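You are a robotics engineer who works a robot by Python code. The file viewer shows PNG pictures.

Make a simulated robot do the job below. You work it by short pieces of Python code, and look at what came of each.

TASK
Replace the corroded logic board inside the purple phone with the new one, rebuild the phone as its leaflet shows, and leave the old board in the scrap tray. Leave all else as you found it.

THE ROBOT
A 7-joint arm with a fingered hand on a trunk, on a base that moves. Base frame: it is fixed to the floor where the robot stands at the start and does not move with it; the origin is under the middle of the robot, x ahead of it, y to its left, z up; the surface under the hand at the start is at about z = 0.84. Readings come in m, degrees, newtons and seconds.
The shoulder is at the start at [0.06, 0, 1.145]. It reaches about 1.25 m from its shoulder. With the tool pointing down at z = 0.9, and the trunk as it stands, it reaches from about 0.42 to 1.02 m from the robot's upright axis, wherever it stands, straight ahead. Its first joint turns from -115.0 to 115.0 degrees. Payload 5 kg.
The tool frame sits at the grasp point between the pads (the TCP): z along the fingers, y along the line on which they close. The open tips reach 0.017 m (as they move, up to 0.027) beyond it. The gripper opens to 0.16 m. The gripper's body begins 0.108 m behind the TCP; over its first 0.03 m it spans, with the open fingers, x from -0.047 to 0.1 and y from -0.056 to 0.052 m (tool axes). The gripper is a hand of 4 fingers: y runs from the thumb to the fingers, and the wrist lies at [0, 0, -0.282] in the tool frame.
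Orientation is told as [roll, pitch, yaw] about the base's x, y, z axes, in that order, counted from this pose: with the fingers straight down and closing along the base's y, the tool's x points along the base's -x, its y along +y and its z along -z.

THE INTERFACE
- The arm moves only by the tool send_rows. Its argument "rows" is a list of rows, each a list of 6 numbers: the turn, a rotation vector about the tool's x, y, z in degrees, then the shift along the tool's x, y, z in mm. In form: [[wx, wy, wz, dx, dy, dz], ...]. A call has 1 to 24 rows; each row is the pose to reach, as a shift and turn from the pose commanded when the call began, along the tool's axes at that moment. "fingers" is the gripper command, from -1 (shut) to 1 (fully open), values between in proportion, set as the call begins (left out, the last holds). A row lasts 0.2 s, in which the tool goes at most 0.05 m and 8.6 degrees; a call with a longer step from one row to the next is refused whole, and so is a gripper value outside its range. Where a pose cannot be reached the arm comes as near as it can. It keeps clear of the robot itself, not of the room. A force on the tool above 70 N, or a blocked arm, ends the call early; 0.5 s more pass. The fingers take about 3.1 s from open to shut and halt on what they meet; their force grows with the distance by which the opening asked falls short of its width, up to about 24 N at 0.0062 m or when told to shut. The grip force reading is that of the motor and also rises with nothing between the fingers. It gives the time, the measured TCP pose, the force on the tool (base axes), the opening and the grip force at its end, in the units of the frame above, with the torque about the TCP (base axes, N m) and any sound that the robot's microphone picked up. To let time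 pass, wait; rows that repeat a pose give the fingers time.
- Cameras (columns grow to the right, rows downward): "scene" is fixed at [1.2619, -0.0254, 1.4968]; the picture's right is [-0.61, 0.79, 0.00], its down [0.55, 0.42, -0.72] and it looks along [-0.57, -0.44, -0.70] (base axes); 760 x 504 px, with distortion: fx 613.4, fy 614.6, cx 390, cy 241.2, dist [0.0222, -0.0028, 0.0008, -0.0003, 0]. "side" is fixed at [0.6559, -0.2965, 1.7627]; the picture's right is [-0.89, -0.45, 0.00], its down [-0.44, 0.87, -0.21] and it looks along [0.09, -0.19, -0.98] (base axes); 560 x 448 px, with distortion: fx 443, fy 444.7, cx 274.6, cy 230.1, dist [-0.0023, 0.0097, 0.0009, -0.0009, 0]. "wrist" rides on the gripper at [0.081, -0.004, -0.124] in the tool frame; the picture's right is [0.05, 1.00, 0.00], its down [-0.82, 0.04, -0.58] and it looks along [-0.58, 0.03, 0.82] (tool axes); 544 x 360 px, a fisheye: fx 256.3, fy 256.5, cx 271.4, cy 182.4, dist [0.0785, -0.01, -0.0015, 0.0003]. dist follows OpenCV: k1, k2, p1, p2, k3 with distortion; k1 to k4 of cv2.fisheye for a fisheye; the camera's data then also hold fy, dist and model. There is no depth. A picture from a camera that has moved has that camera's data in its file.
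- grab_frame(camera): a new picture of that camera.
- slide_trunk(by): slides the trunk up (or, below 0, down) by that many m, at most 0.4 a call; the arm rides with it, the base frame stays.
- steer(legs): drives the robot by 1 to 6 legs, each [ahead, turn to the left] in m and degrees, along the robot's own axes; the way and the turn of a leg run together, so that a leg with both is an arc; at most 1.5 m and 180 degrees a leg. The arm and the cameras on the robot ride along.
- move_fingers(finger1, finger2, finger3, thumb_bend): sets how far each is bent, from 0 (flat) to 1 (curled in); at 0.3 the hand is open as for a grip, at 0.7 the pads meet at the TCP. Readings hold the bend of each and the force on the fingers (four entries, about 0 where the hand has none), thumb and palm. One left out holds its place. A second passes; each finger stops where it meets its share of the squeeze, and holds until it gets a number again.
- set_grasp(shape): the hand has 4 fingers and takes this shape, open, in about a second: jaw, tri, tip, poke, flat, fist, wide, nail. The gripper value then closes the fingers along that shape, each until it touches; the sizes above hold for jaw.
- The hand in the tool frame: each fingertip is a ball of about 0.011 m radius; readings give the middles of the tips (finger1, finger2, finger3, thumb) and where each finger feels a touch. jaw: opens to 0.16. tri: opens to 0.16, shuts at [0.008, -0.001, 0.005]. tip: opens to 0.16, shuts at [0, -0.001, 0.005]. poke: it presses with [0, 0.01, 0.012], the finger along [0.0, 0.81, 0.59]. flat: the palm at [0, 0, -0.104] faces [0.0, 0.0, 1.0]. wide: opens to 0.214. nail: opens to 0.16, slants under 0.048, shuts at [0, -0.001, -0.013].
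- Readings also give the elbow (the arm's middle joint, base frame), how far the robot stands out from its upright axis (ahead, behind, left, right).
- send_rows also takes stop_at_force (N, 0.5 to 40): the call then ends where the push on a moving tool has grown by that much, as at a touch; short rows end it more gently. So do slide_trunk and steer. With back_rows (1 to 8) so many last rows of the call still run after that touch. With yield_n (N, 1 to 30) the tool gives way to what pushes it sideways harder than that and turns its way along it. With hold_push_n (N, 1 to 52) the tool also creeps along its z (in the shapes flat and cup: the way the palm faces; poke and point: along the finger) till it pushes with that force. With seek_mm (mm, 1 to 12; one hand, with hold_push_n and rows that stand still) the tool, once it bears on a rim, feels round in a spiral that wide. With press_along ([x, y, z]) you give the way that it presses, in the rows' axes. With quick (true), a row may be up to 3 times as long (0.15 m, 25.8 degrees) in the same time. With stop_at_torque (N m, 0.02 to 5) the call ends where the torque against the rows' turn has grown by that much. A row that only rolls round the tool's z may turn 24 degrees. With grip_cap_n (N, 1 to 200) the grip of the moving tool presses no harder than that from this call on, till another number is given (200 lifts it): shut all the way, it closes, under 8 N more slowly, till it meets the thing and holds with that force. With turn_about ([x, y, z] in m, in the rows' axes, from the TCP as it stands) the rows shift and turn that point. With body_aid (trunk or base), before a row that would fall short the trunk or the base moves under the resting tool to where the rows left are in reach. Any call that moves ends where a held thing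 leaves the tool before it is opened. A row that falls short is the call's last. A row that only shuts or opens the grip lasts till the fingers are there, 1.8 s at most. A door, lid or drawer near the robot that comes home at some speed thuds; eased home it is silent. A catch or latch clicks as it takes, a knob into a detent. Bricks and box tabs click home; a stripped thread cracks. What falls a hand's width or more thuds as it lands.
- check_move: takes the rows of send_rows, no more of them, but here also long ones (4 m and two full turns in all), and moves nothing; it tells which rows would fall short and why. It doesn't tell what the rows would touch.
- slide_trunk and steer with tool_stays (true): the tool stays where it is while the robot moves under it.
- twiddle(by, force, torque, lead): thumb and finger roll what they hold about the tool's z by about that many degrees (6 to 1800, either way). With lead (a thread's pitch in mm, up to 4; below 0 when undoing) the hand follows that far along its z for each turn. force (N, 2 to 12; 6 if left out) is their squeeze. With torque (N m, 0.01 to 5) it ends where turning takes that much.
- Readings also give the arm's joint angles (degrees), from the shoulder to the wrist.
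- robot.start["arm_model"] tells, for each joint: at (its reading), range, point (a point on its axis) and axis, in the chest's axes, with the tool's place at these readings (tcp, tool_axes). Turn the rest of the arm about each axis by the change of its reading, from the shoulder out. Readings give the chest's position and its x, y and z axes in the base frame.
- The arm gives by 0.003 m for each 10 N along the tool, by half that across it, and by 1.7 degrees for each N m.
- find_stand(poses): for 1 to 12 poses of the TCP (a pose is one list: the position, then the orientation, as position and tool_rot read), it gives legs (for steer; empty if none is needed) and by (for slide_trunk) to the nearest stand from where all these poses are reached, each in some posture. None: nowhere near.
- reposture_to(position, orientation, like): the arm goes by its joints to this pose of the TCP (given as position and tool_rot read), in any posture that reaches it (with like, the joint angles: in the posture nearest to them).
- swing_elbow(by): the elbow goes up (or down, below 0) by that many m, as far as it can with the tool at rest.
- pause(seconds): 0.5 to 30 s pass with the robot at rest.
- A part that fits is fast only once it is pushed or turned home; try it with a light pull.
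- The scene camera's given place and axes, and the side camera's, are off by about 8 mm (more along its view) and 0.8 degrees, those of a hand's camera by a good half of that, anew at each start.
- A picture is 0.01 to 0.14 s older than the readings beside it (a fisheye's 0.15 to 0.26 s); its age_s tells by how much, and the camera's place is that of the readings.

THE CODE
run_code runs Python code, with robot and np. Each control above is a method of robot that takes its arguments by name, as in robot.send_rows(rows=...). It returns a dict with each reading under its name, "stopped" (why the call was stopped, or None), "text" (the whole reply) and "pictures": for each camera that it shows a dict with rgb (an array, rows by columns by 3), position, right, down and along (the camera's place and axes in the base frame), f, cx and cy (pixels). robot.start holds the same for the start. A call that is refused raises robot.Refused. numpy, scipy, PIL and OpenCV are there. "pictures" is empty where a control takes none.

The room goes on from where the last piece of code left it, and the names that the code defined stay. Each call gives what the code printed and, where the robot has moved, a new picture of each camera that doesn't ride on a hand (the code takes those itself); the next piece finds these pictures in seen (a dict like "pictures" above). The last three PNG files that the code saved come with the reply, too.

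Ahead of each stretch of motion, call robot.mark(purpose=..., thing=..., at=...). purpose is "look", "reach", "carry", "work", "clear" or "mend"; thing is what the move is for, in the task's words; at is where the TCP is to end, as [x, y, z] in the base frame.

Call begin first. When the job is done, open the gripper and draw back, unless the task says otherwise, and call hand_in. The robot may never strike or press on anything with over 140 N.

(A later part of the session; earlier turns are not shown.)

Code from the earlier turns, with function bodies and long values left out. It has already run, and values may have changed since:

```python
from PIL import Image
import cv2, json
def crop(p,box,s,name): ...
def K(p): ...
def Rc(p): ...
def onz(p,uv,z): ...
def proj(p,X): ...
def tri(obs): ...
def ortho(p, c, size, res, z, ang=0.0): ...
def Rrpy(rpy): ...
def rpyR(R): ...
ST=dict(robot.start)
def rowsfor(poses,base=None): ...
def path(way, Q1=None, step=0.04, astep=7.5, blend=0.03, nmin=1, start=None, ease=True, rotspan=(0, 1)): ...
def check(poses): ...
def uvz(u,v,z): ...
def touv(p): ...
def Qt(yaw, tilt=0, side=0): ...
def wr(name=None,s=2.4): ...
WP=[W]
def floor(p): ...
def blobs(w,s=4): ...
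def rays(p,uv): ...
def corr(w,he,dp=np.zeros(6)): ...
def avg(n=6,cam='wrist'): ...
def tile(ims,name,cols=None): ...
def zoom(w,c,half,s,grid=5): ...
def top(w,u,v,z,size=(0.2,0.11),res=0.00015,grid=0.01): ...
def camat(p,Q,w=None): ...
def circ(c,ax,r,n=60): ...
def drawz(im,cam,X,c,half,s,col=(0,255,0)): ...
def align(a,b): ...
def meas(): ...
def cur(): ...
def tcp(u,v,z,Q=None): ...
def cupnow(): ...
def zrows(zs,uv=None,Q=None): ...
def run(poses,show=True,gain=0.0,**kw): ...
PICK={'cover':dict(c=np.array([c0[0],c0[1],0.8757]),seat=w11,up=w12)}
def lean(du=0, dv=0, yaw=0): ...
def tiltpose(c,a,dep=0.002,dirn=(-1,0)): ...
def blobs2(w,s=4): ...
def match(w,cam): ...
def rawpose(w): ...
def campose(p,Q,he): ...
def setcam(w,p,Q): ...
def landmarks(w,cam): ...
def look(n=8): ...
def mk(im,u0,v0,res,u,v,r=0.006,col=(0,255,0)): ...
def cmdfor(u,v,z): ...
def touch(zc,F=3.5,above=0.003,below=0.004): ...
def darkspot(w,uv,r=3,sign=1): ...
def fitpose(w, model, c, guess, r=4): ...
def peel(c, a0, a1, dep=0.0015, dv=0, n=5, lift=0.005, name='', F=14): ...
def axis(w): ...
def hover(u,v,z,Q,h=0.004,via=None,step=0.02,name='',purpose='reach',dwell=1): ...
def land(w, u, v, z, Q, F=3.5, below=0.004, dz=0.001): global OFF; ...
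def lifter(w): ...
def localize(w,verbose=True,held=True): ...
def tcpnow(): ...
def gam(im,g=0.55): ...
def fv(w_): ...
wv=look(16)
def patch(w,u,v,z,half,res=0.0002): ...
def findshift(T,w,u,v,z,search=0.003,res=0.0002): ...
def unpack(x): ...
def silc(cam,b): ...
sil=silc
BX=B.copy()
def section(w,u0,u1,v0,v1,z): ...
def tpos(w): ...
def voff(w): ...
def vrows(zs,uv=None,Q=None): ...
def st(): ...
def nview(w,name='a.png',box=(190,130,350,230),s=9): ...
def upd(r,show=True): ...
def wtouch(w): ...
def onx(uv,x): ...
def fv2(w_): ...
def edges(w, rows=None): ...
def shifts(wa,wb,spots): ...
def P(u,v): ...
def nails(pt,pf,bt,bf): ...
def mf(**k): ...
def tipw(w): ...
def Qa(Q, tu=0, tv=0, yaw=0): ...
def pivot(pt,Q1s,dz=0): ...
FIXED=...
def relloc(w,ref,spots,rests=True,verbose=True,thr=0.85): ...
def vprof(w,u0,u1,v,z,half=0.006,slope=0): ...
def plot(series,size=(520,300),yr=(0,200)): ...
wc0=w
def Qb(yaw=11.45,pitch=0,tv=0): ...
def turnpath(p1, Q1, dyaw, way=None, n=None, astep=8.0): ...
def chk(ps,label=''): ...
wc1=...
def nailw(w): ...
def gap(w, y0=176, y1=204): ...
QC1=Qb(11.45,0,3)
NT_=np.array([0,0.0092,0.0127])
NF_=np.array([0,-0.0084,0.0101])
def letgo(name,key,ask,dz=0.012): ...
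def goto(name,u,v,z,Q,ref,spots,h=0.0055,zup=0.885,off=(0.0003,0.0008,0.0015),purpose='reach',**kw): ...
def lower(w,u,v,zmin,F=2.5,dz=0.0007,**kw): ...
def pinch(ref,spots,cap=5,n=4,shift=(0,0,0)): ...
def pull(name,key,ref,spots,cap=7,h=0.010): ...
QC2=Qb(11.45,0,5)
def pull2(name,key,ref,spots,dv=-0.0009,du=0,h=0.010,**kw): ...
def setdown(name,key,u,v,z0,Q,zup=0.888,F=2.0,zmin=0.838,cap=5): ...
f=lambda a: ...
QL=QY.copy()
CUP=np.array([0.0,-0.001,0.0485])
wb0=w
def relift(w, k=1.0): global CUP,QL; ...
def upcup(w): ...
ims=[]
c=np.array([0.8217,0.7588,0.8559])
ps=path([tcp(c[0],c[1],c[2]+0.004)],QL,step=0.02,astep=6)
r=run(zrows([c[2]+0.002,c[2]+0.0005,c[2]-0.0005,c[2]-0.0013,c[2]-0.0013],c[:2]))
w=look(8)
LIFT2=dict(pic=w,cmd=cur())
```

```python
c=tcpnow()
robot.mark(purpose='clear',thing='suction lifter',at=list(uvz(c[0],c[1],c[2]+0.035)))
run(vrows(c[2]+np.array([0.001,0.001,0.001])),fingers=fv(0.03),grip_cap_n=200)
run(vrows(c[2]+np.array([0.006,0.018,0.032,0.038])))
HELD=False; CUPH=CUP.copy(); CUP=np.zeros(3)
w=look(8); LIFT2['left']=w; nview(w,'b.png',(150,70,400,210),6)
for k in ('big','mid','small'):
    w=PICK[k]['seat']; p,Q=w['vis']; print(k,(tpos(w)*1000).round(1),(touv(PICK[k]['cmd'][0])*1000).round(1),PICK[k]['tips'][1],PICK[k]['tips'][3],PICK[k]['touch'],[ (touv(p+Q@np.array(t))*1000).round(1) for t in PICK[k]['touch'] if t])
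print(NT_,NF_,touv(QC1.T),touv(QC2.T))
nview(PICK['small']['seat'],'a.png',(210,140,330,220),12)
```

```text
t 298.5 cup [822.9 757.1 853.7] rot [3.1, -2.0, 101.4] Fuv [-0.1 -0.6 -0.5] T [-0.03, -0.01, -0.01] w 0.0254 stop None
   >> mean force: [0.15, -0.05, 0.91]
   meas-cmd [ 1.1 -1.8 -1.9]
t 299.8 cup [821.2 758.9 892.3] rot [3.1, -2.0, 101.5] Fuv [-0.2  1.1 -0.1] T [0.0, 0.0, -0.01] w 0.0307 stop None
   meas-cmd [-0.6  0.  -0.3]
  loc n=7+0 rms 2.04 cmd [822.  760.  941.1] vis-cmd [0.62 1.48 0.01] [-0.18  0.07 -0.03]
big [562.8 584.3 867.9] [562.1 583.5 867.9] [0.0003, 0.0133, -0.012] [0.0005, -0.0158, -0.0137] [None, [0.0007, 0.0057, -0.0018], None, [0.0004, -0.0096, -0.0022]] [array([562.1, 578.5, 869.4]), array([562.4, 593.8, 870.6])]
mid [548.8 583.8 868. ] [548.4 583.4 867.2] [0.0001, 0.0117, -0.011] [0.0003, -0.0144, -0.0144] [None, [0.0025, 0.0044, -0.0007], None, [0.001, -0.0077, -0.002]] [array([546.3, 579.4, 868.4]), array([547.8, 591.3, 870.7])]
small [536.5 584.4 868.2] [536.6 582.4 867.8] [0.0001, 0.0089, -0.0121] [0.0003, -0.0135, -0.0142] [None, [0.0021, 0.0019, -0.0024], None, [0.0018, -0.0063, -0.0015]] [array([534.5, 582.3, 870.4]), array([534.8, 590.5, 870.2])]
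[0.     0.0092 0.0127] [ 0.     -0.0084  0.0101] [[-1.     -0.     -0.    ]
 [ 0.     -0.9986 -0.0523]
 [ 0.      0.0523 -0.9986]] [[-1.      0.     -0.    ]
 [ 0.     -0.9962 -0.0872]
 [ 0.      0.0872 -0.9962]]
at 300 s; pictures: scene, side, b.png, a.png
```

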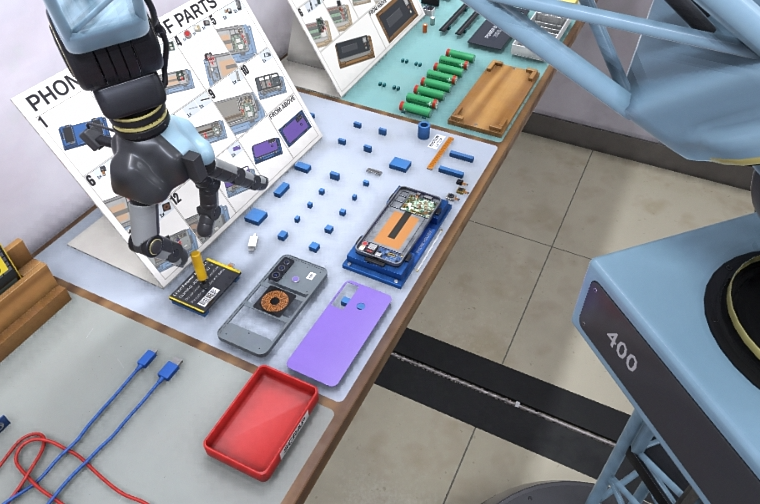

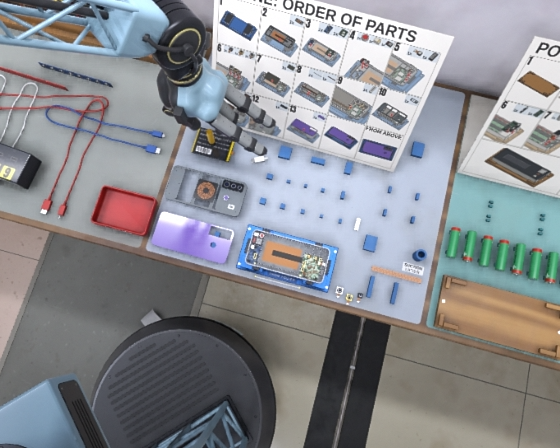

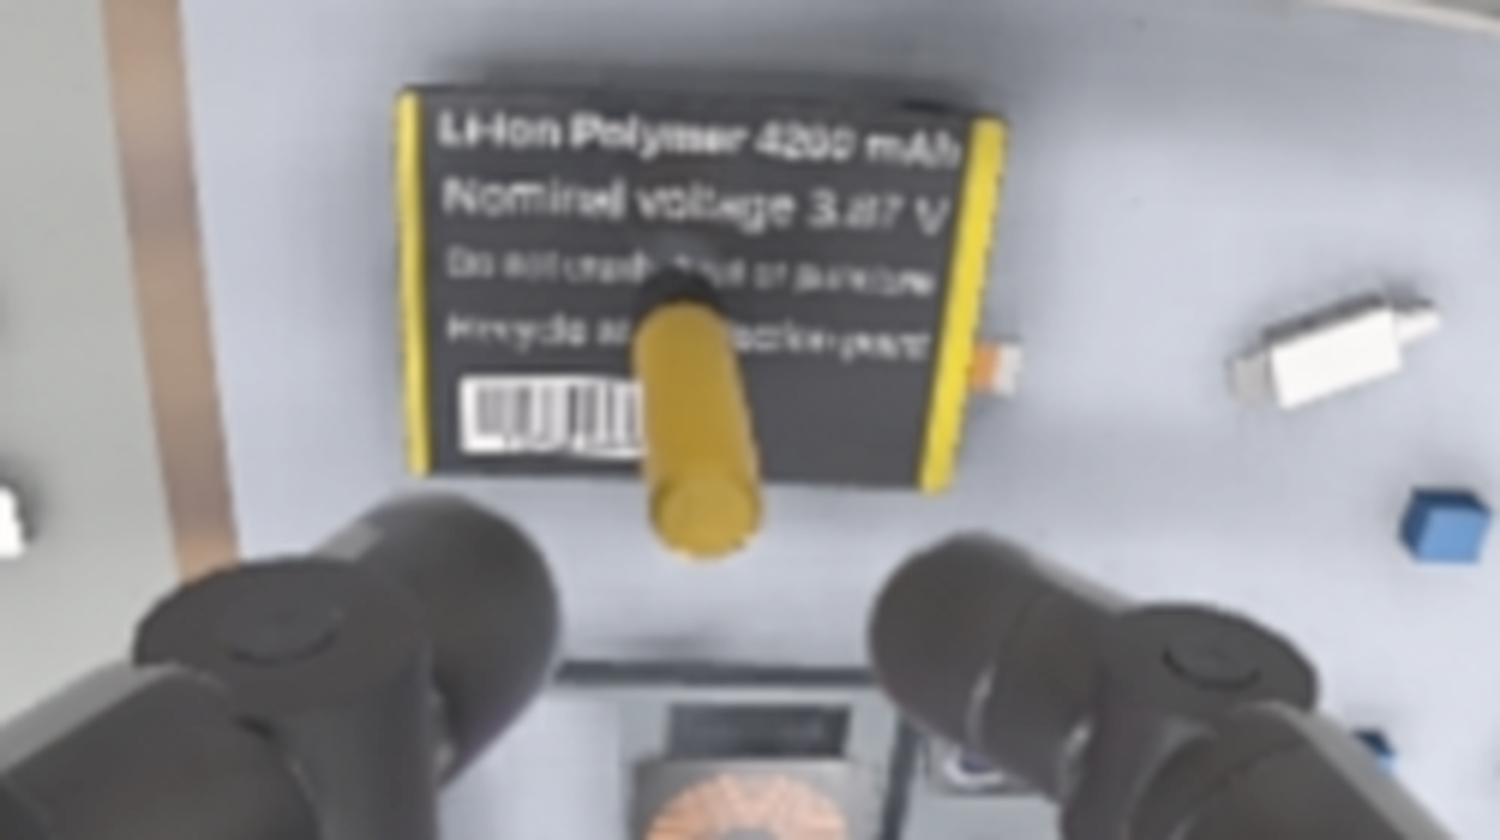

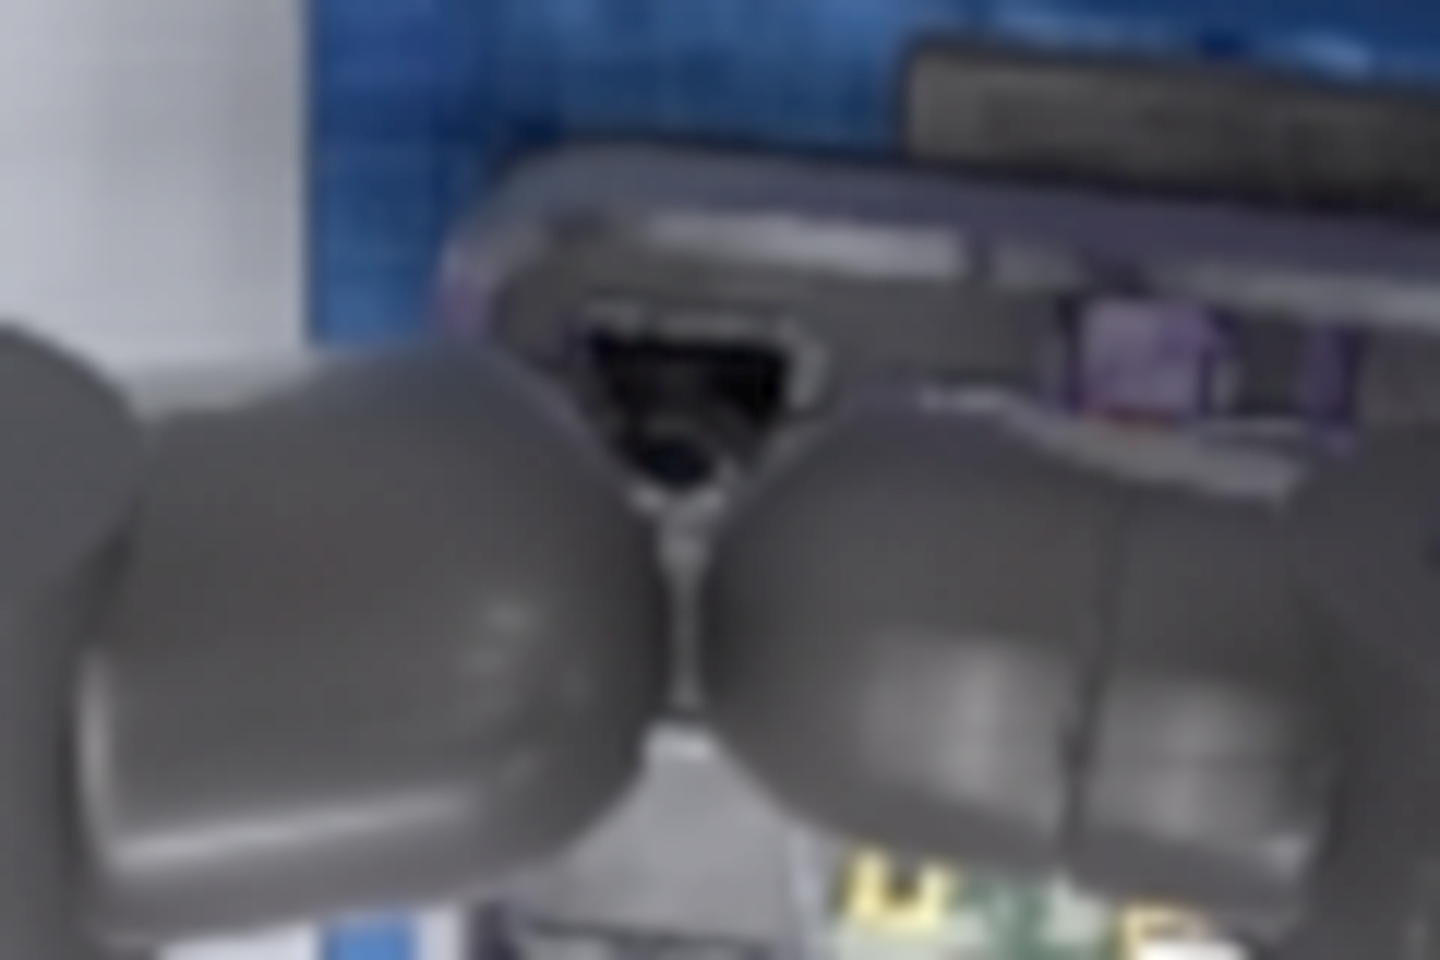

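```python
OBST={'ear':(523.7,530.3,539,553.8,869.8),'rim':(520.5,523.3,520,600,871.4),'can':(542.3,558.5,546.5,563.5,869.0),'sock':(532,539,569.8,574.8,867.7),'board':(532.3,570,528,575.5,866.7)}
def needz(c,r=11):
    out={}
    for k,(u0,u1,v0,v1,z) in OBST.items():
        d=np.hypot(max(u0-c[0],c[0]-u1,0),max(v0-c[1],c[1]-v1,0))
        if d<r: out[k]=z+np.sqrt(r*r-d*d)-c[2]
    return out
def reach_(u,pitch,tv,yaw=11.45,vc=563.7,opn=1.5):
    Q=touv(Qb(yaw,pitch,tv).T).T
    mid=Q@np.array([0,-1.75,-2.0]); p=np.array([u,vc,0])-mid; best={}
    for o in (0,opn):
        for nm,b in (('f',[0,8.8+o,-12]),('t',[0,-13.3-o,-14.2])):
            for k,z in needz(p+Q@np.array(b)).items(): best[nm+k]=max(best.get(nm+k,0),z)
    k=max(best,key=best.get); p[2]+=best[k]
    s=1 if Q[0,0]<0 else -1
    fc=p+Q@np.array([6.4*s,1.5,-2]); tc=p+Q@np.array([7.2*s,-5,-2])
    return k,p.round(1),'finger corner',fc.round(1),'thumb corner',tc.round(1)
for u in (533.5,534.5):
  for pitch in (0,6,12):
    for tv in (-4,-8,-12): print(u,pitch,tv,*reach_(u,pitch,tv))
for u in (533.5,534.5):
  for pitch in (0,6):
    for tv in (0,3): print('rev',u,pitch,tv,*reach_(u,pitch,tv,191.45))
```

```text
533.5 0 -4 fear [533.5 561.8 867.7] finger corner [527.1 560.5 869.8] thumb corner [526.3 566.9 869.4]
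533.5 0 -8 fear [533.5 561.7 867.2] finger corner [527.1 560.5 869.4] thumb corner [526.3 566.9 868.5]
533.5 0 -12 tsock [533.5 561.6 867.2] finger corner [527.1 560.5 869.5] thumb corner [526.3 566.9 868.1]
533.5 6 -4 fear [533.7 561.8 868.1] finger corner [527.1 560.5 869.5] thumb corner [526.4 566.9 869. ]
533.5 6 -8 fear [533.7 561.7 867.5] finger corner [527.1 560.5 869.1] thumb corner [526.4 566.9 868.1]
533.5 6 -12 tsock [533.7 561.6 867.3] finger corner [527.1 560.5 868.9] thumb corner [526.4 566.9 867.5]
533.5 12 -4 fear [533.9 561.8 868.4] finger corner [527.2 560.5 869.2] thumb corner [526.5 566.9 868.6]
533.5 12 -8 fear [533.9 561.7 867.9] finger corner [527.1 560.5 868.7] thumb corner [526.6 566.9 867.7]
533.5 12 -12 trim [533.8 561.6 868.1] finger corner [527.1 560.5 868.9] thumb corner [526.6 566.9 867.5]
534.5 0 -4 fear [534.5 561.8 867.4] finger corner [528.1 560.5 869.5] thumb corner [527.3 566.9 869. ]
534.5 0 -8 fear [534.5 561.7 866.8] finger corner [528.1 560.5 869. ] thumb corner [527.3 566.9 868.1]
534.5 0 -12 tsock [534.5 561.6 867.2] finger corner [528.1 560.5 869.5] thumb corner [527.3 566.9 868.1]
534.5 6 -4 fear [534.7 561.8 867.8] finger corner [528.1 560.5 869.3] thumb corner [527.4 566.9 868.7]
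534.5 6 -8 fear [534.7 561.7 867.3] finger corner [528.1 560.5 868.8] thumb corner [527.4 566.9 867.8]
534.5 6 -12 tsock [534.7 561.6 867.3] finger corner [528.1 560.5 868.9] thumb corner [527.4 566.9 867.5]
534.5 12 -4 fear [534.9 561.8 868.3] finger corner [528.2 560.5 869. ] thumb corner [527.5 566.9 868.4]
534.5 12 -8 fear [534.9 561.7 867.8] finger corner [528.1 560.5 868.6] thumb corner [527.6 566.9 867.6]
534.5 12 -12 tsock [534.8 561.6 867.5] finger corner [528.1 560.5 868.4] thumb corner [527.6 566.9 866.9]
rev 533.5 0 0 fsock [533.5 565.4 866.7] finger corner [527.1 567.  868.7] thumb corner [526.3 560.4 868.7]
rev 533.5 0 3 tear [533.5 565.6 866.9] finger corner [527.1 566.9 869. ] thumb corner [526.3 560.5 868.7]
rev 533.5 6 0 fsock [533.7 565.4 866.8] finger corner [527.1 567.  868.1] thumb corner [526.3 560.4 868. ]
rev 533.5 6 3 tear [533.7 565.6 867.3] finger corner [527.1 566.9 868.7] thumb corner [526.4 560.5 868.3]
rev 534.5 0 0 fsock [534.5 565.4 866.7] finger corner [528.1 567.  868.7] thumb corner [527.3 560.4 868.7]
rev 534.5 0 3 tear [534.5 565.6 866.6] finger corner [528.1 566.9 868.6] thumb corner [527.3 560.5 868.3]
rev 534.5 6 0 fsock [534.7 565.4 866.8] finger corner [528.1 567.  868.1] thumb corner [527.3 560.4 868. ]
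rev 534.5 6 3 tear [534.7 565.6 867.1] finger corner [528.1 566.9 868.4] thumb corner [527.4 560.5 868. ]
at 300 s; pictures: none, as the robot has not moved
```

```python
QF1=Qb(11.45,6,-8)
tg=np.array([0.5343,0.5617,0.8674]); off=np.array([0.0002,0.0012,0.001])
ps=turnpath(uvz(*(tg-off+[0,0,0.022])),QF1,-90,way=[uvz(0.76,0.69,0.945),uvz(0.56,0.57,0.915)],n=15)
ps+=[(uvz(*(tg-off+[0,0,z])),QF1) for z in (0.012,0.007,0.007)]
r=chk(ps)
if 'every row' in r['text']:
    robot.mark(purpose='reach',thing='front camera',at=list(uvz(*tg)))
    upd(robot.set_grasp(shape='nail'))
    run(ps,fingers=fv(0.004)); st()
    w=look(8); FIX2=[s for s in FIXED]; relloc(w,wc1,FIXED); nailw(w); PICK['front']=dict(hover=w)
    crop(w,(0,0,544,360),2.5,'a.png'); nview(w,'b.png',(210,130,330,210),12)
```

```text
every row is in reach
t 300.7 cup [821.5 759.8 940.5] rot [3.1, -2.0, 101.4] Fuv [-0.7  0.6  0.7] T [0.02, 0.01, 0.0] w 0.1598 stop None
t 304.8 cup [533.5 559.1 873.3] rot [8.0, -6.0, 11.4] Fuv [-0.6 -0.4  0.1] T [-0.03, 0.0, 0.0] w 0.0732 stop None
   meas-cmd [-0.6 -1.4 -0.1]
   tips [-0.0001, 0.0286, -0.0125] [-0.0001, -0.0599, 0.005] touch None ff [0.0, 0.0, 0.1, 0.0, 0.0, 0.1] 0.2 bend [0.02, 0.66, 0.04, 0.44] idle [0.0298, 0.1229, -0.0128]
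  loc n=4+0 rms 1.04 cmd [534.1 560.5 873.4] vis-cmd [-1.36  1.02 -0.34] [-0.03  0.12  0.11]
  rel n=4+5 rms 3.20 tcp [532.78 561.47 873.28] vis-cmd [-1.32  0.97 -0.12] [-0.02  0.23  0.12]
    nails: thumb [533.5 611.8 867.5] finger [532.2 541.8 878.5]
at 305 s; pictures: scene, side, a.png, b.png
```

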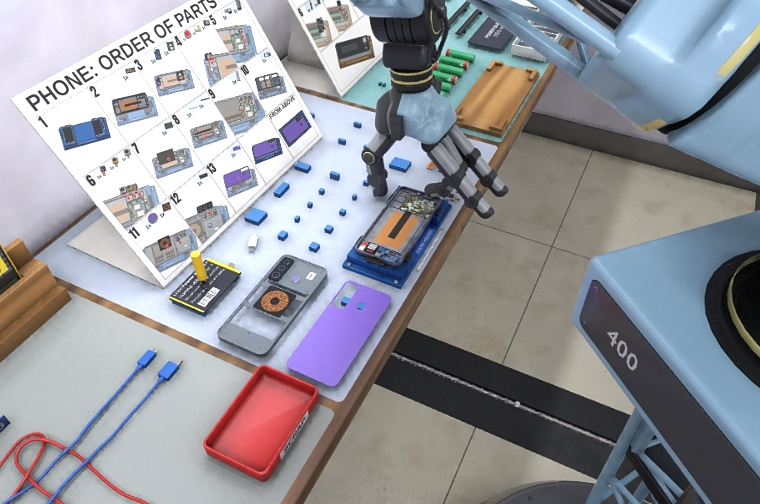

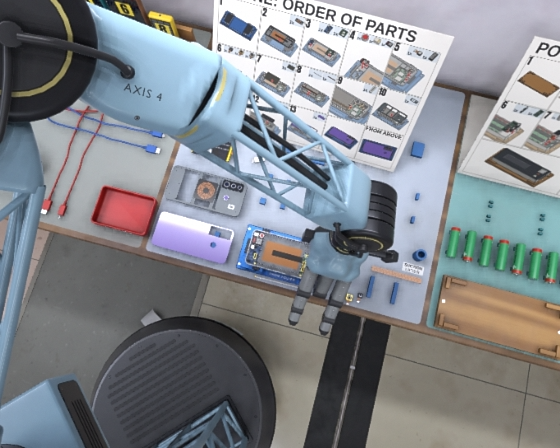

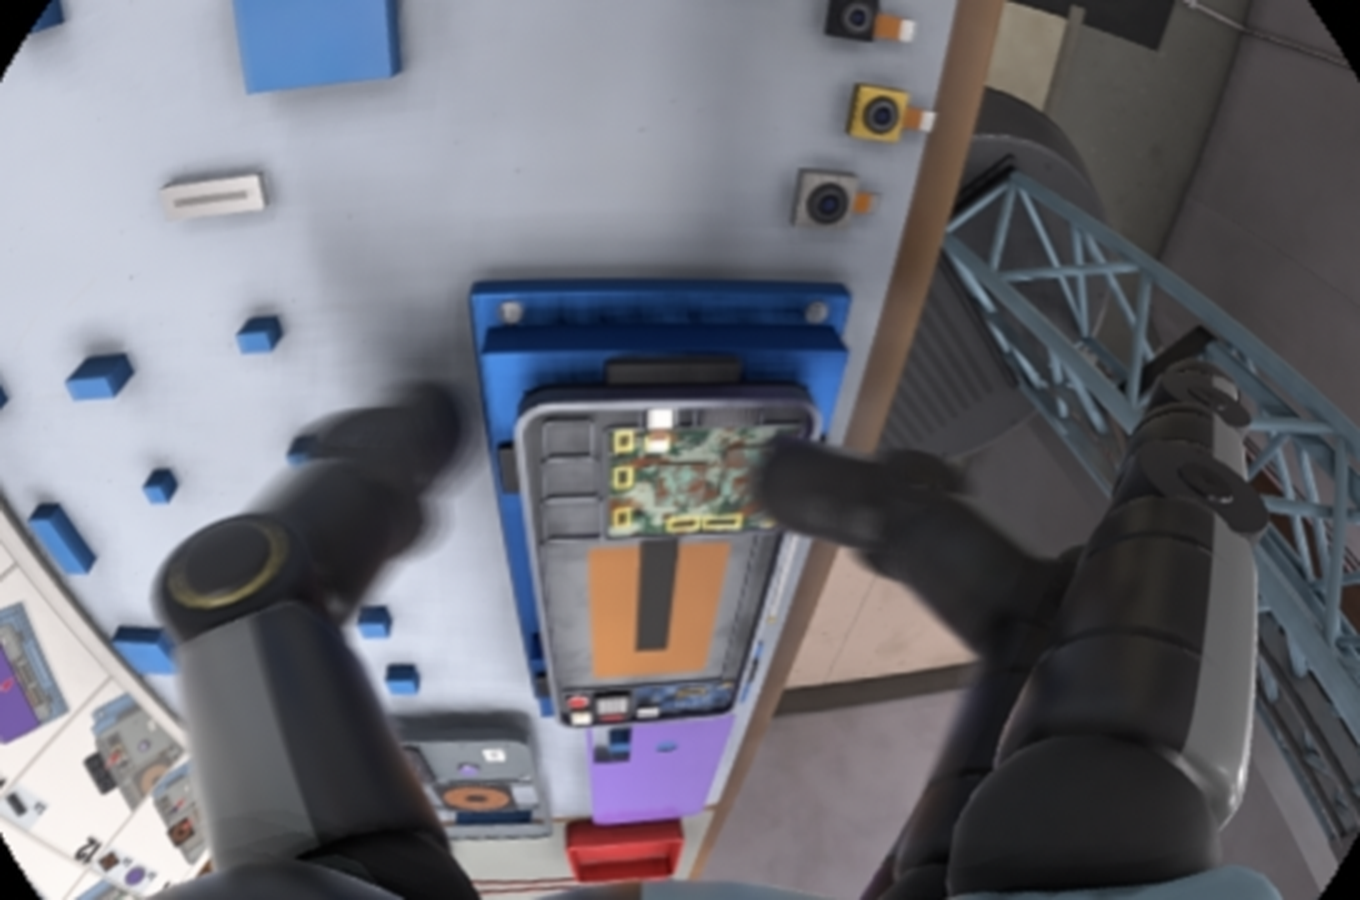

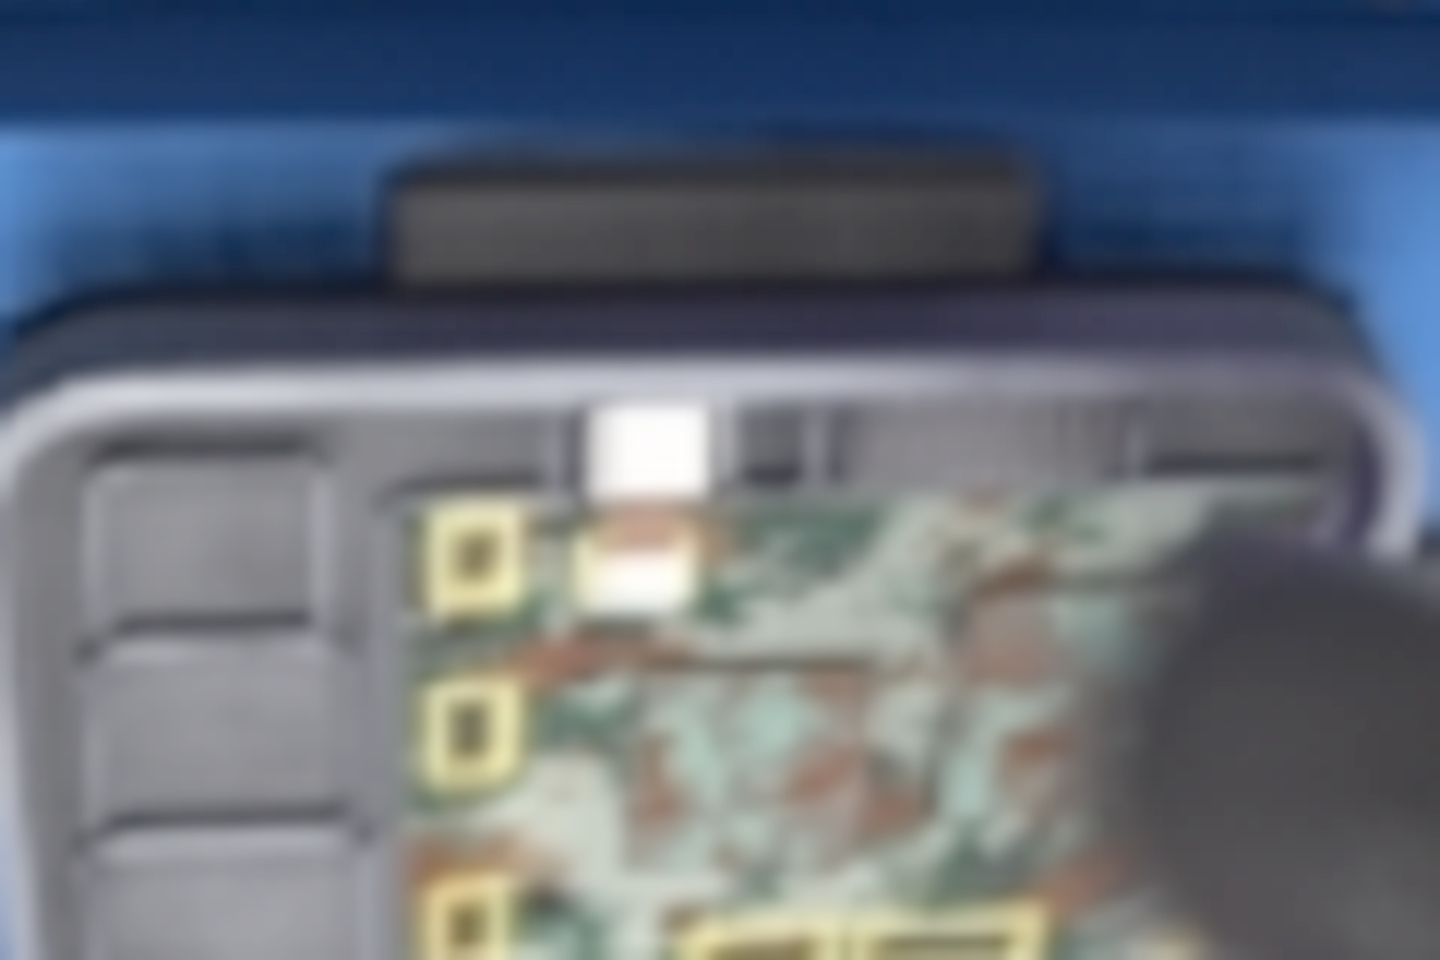

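```python
r=upd(robot.pause(seconds=0.5)); st(); print(r['text'][:900])
w=avg(4); crop(w,(0,0,544,360),2.5,'a.png')
```

```text
t 307.7 cup [533.2 561.6 872.2] rot [8.0, -6.0, 11.5] Fuv [ 0.6  4.6 -2. ] T [-0.01, -0.05, 0.01] w 0.0621 stop None
   >> mean force: [0.76, -4.23, -1.2]
   tips [0.0005, -0.011, -0.0213] [-0.0006, -0.0539, 0.0053] touch [None, None, None, [0.0003, -0.0431, 0.0075]] ff [0.0, 0.1, 0.0, 0.0, 5.1, 0.0] 24.5 bend [0.15, 0.84, 0.17, 0.37] idle [0.0296, 0.1087, -0.0019]
clock: 307.7
position: [0.6341, -0.4446, 0.8722]
tool_rot: [8.0, -6.0, 11.5]
force: [1.5, -4.4, -2.0]
mean force: [0.76, -4.23, -1.2]
ft_torque: [-0.01, -0.05, 0.01]
width: 0.0621
finger_force: 24.5
shape: nail
bend: [0.15, 0.84, 0.17, 0.37]
finger forces: [0.0, 0.1, 0.0, 0.0, 5.1, 0.0]
fingertips: [[0.0296, 0.1087, -0.0019], [0.0005, -0.011, -0.0213], [-0.0301, 0.1083, -0.002], [-0.0006, -0.0539, 0.0053]]
touch: [-, -, -, [0.0003, -0.0431, 0.0075]]
joint angles: [44.2, 62.4, -49.1, 111.8, 61.8, 50.7, 94.3]
elbow: [0.9397, -0.3909, 1.4712]
trunk travel left (down, up): [-0.618, 0.372]
robot x, y, heading: [0.8174, 0.093, -32.6]
stands out: [0.46, 0.31, 0.35, 0.669]
chest position: [0.8132, 0.0886, 1.265]
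chest axes: [[0.8419, -0.5397, 0.0], [0.5397, 0.8419, 0.0039], [-0.0021, -0.0033, 1.0]]
stops so far: 1
at 308 s; pictures: scene, side, a.png
```

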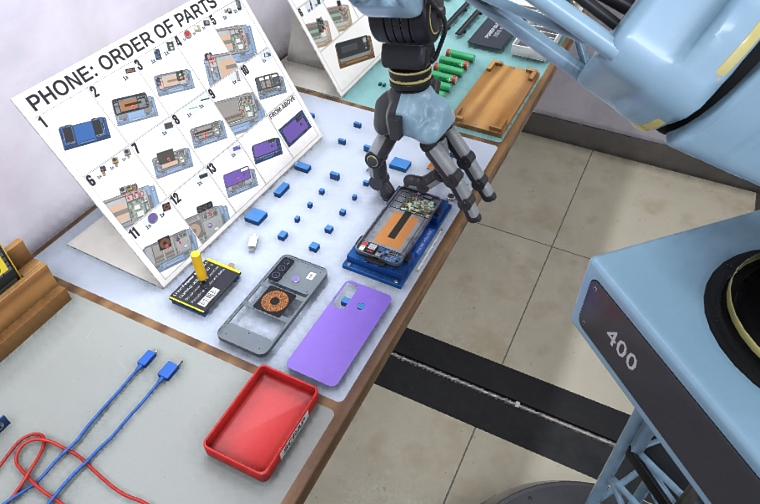

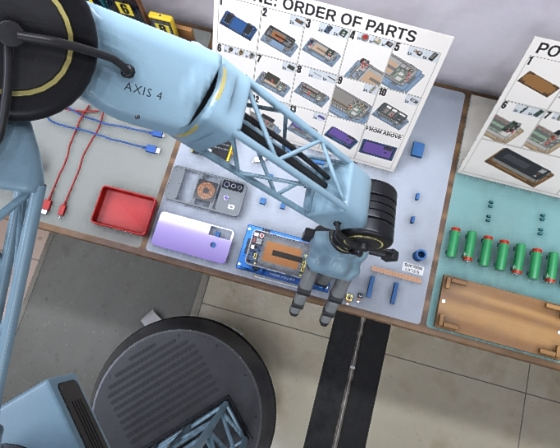

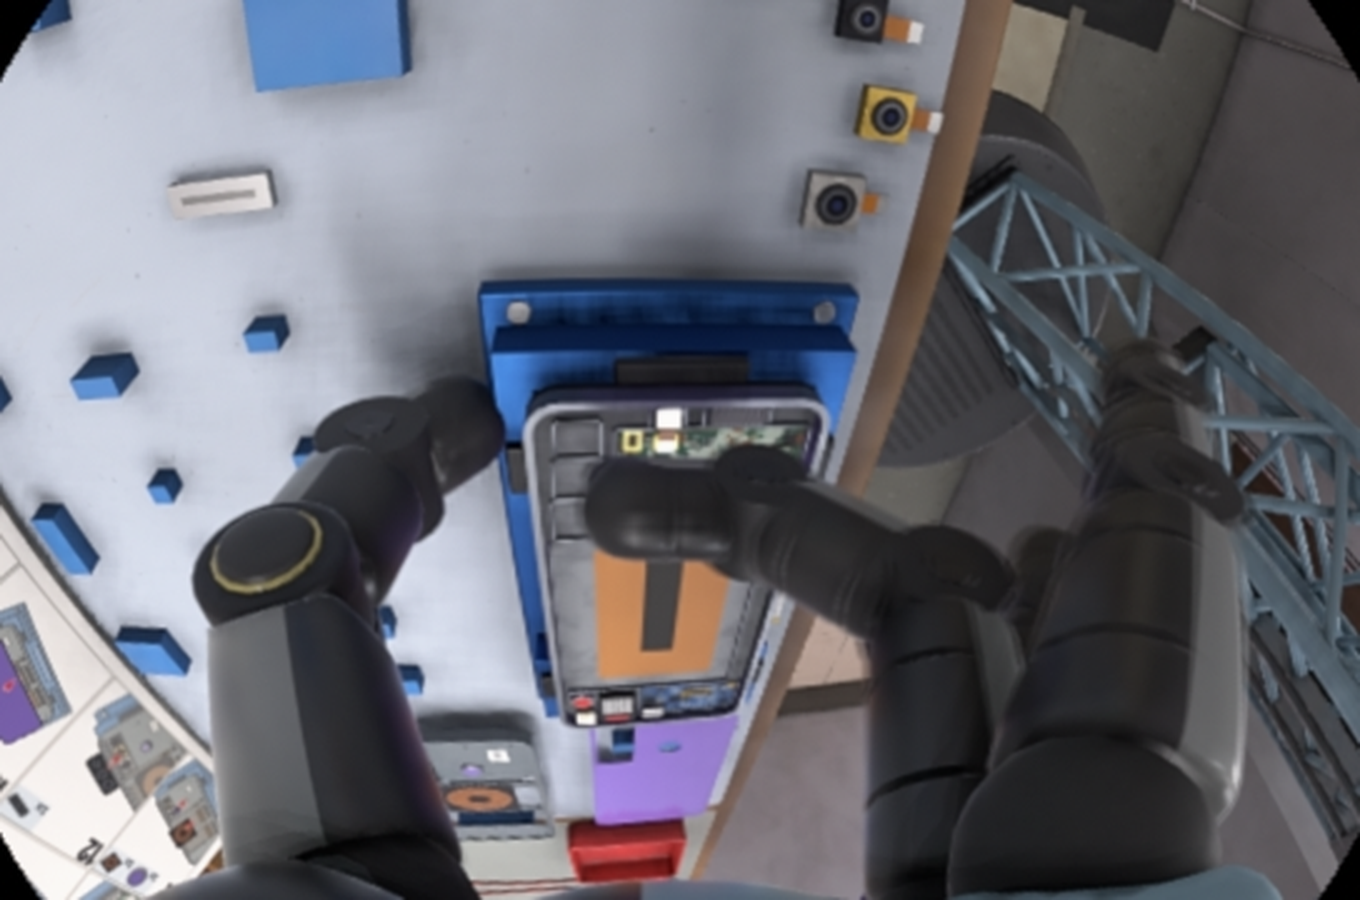

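```python
c=tcpnow(); robot.mark(purpose='mend',thing='front camera',at=list(uvz(c[0],c[1]+0.004,c[2]+0.032)))
run([(uvz(c[0],c[1]+dv,c[2]+dz),QF1) for dv,dz in [(0.005,0.001),(0.007,0.008),(0.006,0.02),(0.003,0.032)]],fingers=fv(0.075)); st()
run([cur()]*2,fingers=fv(0.004)); st(); print(ST['width'])
```

```text
t 309.3 cup [532.2 563.8 903.3] rot [8.0, -6.0, 11.4] Fuv [-0.4  0.6 -0.3] T [0.0, -0.04, -0.03] w 0.0738 stop None
   meas-cmd [-1.9  0.3 -2.1]
   tips [-0.0003, 0.0473, 0.0062] [-0.0004, -0.0491, 0.0042] touch None ff [0.0, 0.0, 0.0, 0.0, 0.0, 0.0] 0.1 bend [0.06, 0.51, 0.02, 0.51] idle [0.0294, 0.1182, -0.0089]
t 313.0 cup [533.  562.6 904. ] rot [8.1, -6.0, 11.4] Fuv [0.4 0.8 0.5] T [0.02, 0.04, -0.01] w 0.0043 stop None
   >> mean force: [-0.01, -0.08, 0.04]
   meas-cmd [-1.1 -0.9 -1.4]
   tips [0.0001, 0.0121, -0.0125] [-0.0004, -0.0159, -0.014] touch None ff [0.1, 0.1, 0.1, 0.0, 0.0, 0.0] 0.0 bend [0.02, 0.74, 0.02, 0.86] idle [0.0301, 0.1246, -0.015]
0.0043
at 313 s; pictures: scene, side
```

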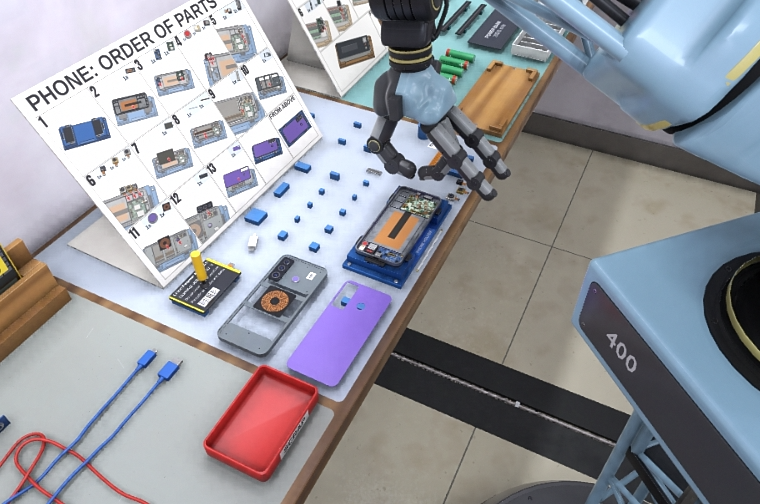

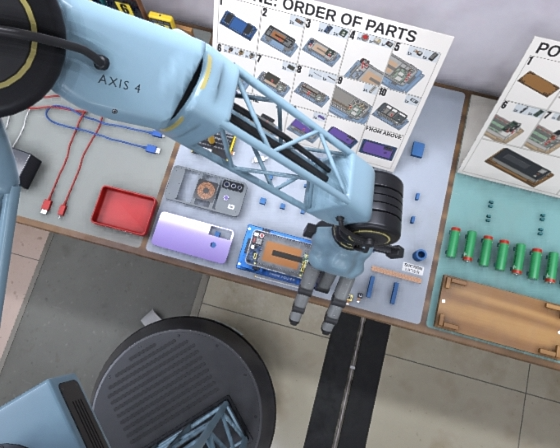

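```python
wh=PICK['front']['hover']
SP2=[(0.5074,0.5227,0.8505,0.004),(0.507,0.5984,0.85,0.004),(0.5185,0.5755,0.868,0.003),(0.5185,0.5465,0.868,0.003),(0.502,0.5125,0.8498,0.004),(0.502,0.609,0.8498,0.004),(0.481,0.5235,0.848,0.006),(0.461,0.513,0.848,0.006),(0.524,0.595,0.8714,0.004),(0.524,0.527,0.8714,0.004),(0.477,0.669,0.8435,0.006)]
print(touv(onz(wh,(210+648/12-.5,130+452/12-.5),0.8704)[0])*1000, touv(onz(wh,(210+640/12-.5,130+585/12-.5),0.8688)[0])*1000)
tg=np.array([0.5343,0.5617,0.8674]); off=np.array([-0.001,0.001,0.0])
robot.mark(purpose='reach',thing='front camera',at=list(uvz(*tg)))
ps=path([uvz(*(tg-off+[0,0,0.005]))],QF1,step=0.012); run(ps+ps[-1:])
w=look(8); relloc(w,wh,SP2); nailw(w); wf1=w
nview(w,'b.png',(210,130,330,210),12)
Image.fromarray(np.hstack([gam(top(x,0.535,0.563,0.8704,size=(0.05,0.05),res=0.00007,grid=0.005),0.8) for x in (wh,w)])).save('a.png')
```

```text
[527.3384 564.0381 870.4   ] [537.1926 563.7409 868.8   ]
t 314.1 cup [534.3 561.4 870.6] rot [8.1, -6.1, 11.4] Fuv [-0.1 -0.2 -0.2] T [0.0, -0.03, -0.04] w 0.0043 stop None
   meas-cmd [-1.   0.7 -1.8]
  loc n=0+0 rms 0.00 cmd [535.3 560.7 872.4] vis-cmd [-1.61 -0.12 -0.89] [ 0.15 -0.09  0.11]
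  rel n=0+7 rms 1.64 tcp [533.38 562.95 875.05] vis-cmd [-1.92  2.25  2.65] [0.53 0.05 0.23]
    nails: thumb [533.4 569.8 875.3] finger [533.1 559.6 878. ]
at 314 s; pictures: scene, side, b.png, a.png
```

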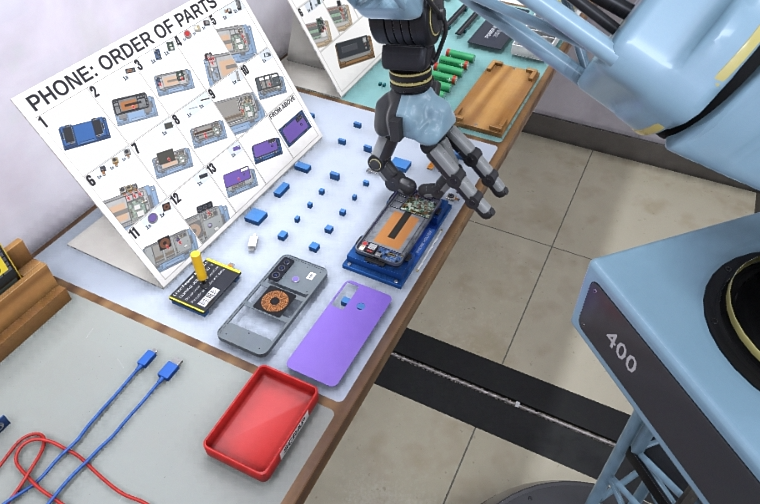

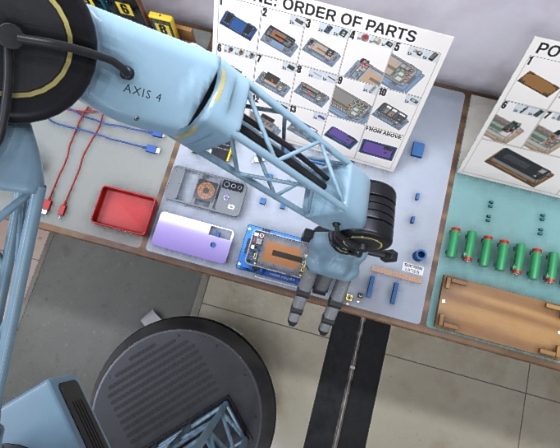

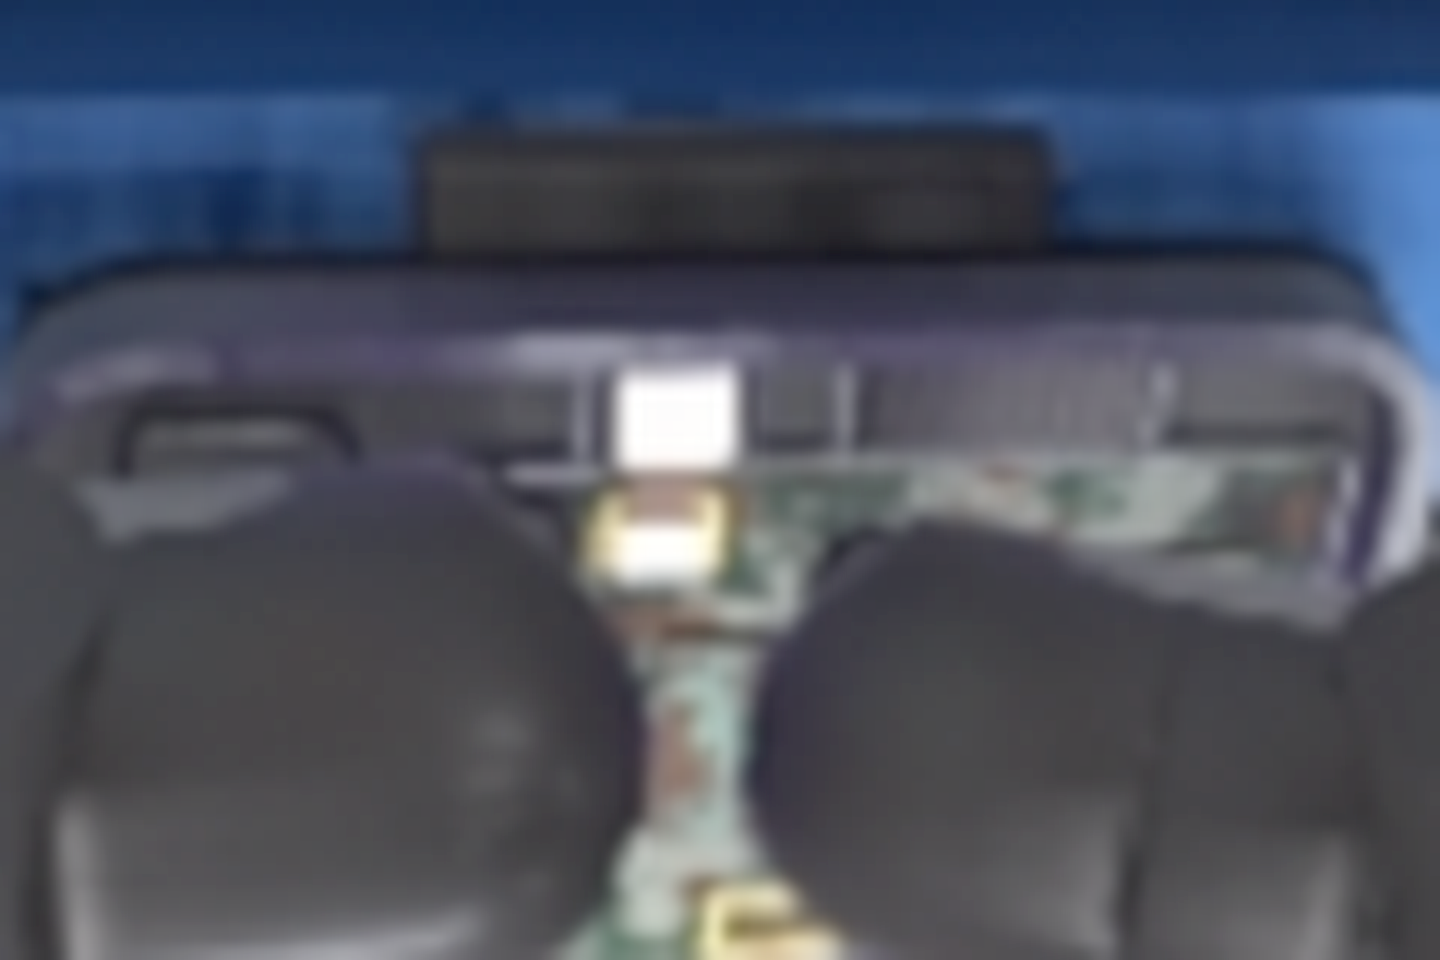

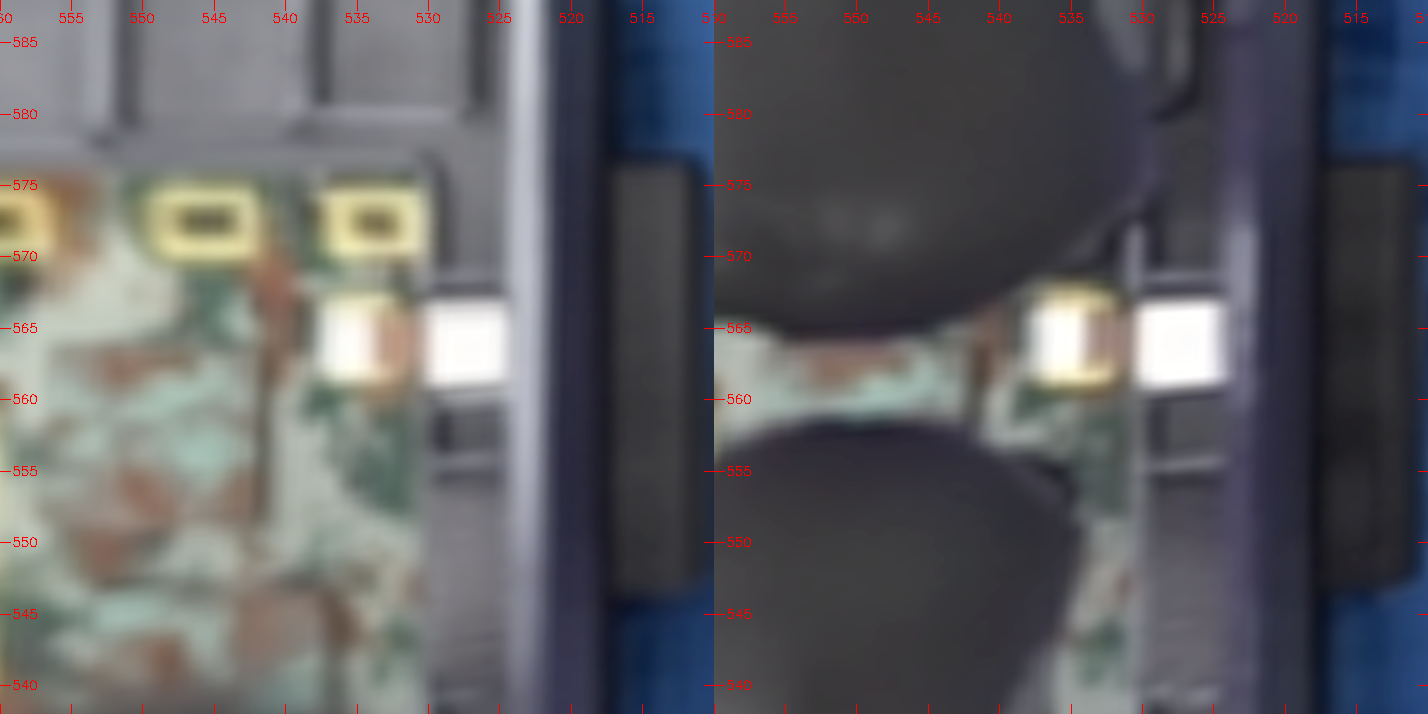

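```python
w=wf1; p,Q=rawpose(w); cam=camat(p,Q); print(touv(p)*1000, touv(rawpose(wh)[0])*1000)
print(blobs2(w).round(1))
im=np.array(crop(w,(0,0,544,360),2.5,'a.png'))
for i in range(27):
    q,_=sil(cam,BX[i]); 
    if 0<q[0]<544 and 0<q[1]<360: cv2.circle(im,(int((q[0]+.5)*2.5),int((q[1]+.5)*2.5)),3,(255,0,0),-1); print(i,q.round(1))
Image.fromarray(im).save('a.png')
```

```text
[533.6855 560.5809 871.5134] [532.7111 559.6777 872.4509]
[[106.  130.7 230.1]
 [ 41.5 148.  384.2]
 [122.3 179.1 141. ]
 [ 65.3 191.9 149.4]
 [266.7 296.6  28.4]]
0 [132.5 322.2 204.5]
1 [116.  305.9 278.5]
3 [ 56.8 260.2 458.1]
4 [ 21.8 215.5 453.3]
6 [196.4 327.  260.5]
7 [187.2 297.1 350.3]
8 [260.8 319.3 219.3]
9 [263.8 294.5 350.6]
10 [ 124.2    7.3 3256. ]
15 [  6.2   6.6 343.2]
17 [111.7 270.9 135.7]
18 [ 96.3 249.5  81.1]
19 [ 80.  224.9  96.3]
20 [ 61.7 194.1 143. ]
21 [ 37.  150.  368.6]
22 [159.6 271.5 147.7]
23 [148.2 248.7 156. ]
24 [134.5 218.7 153.6]
25 [118.5 181.5 139.5]
26 [101.2 133.1 215.5]
at 314 s; pictures: a.png
```

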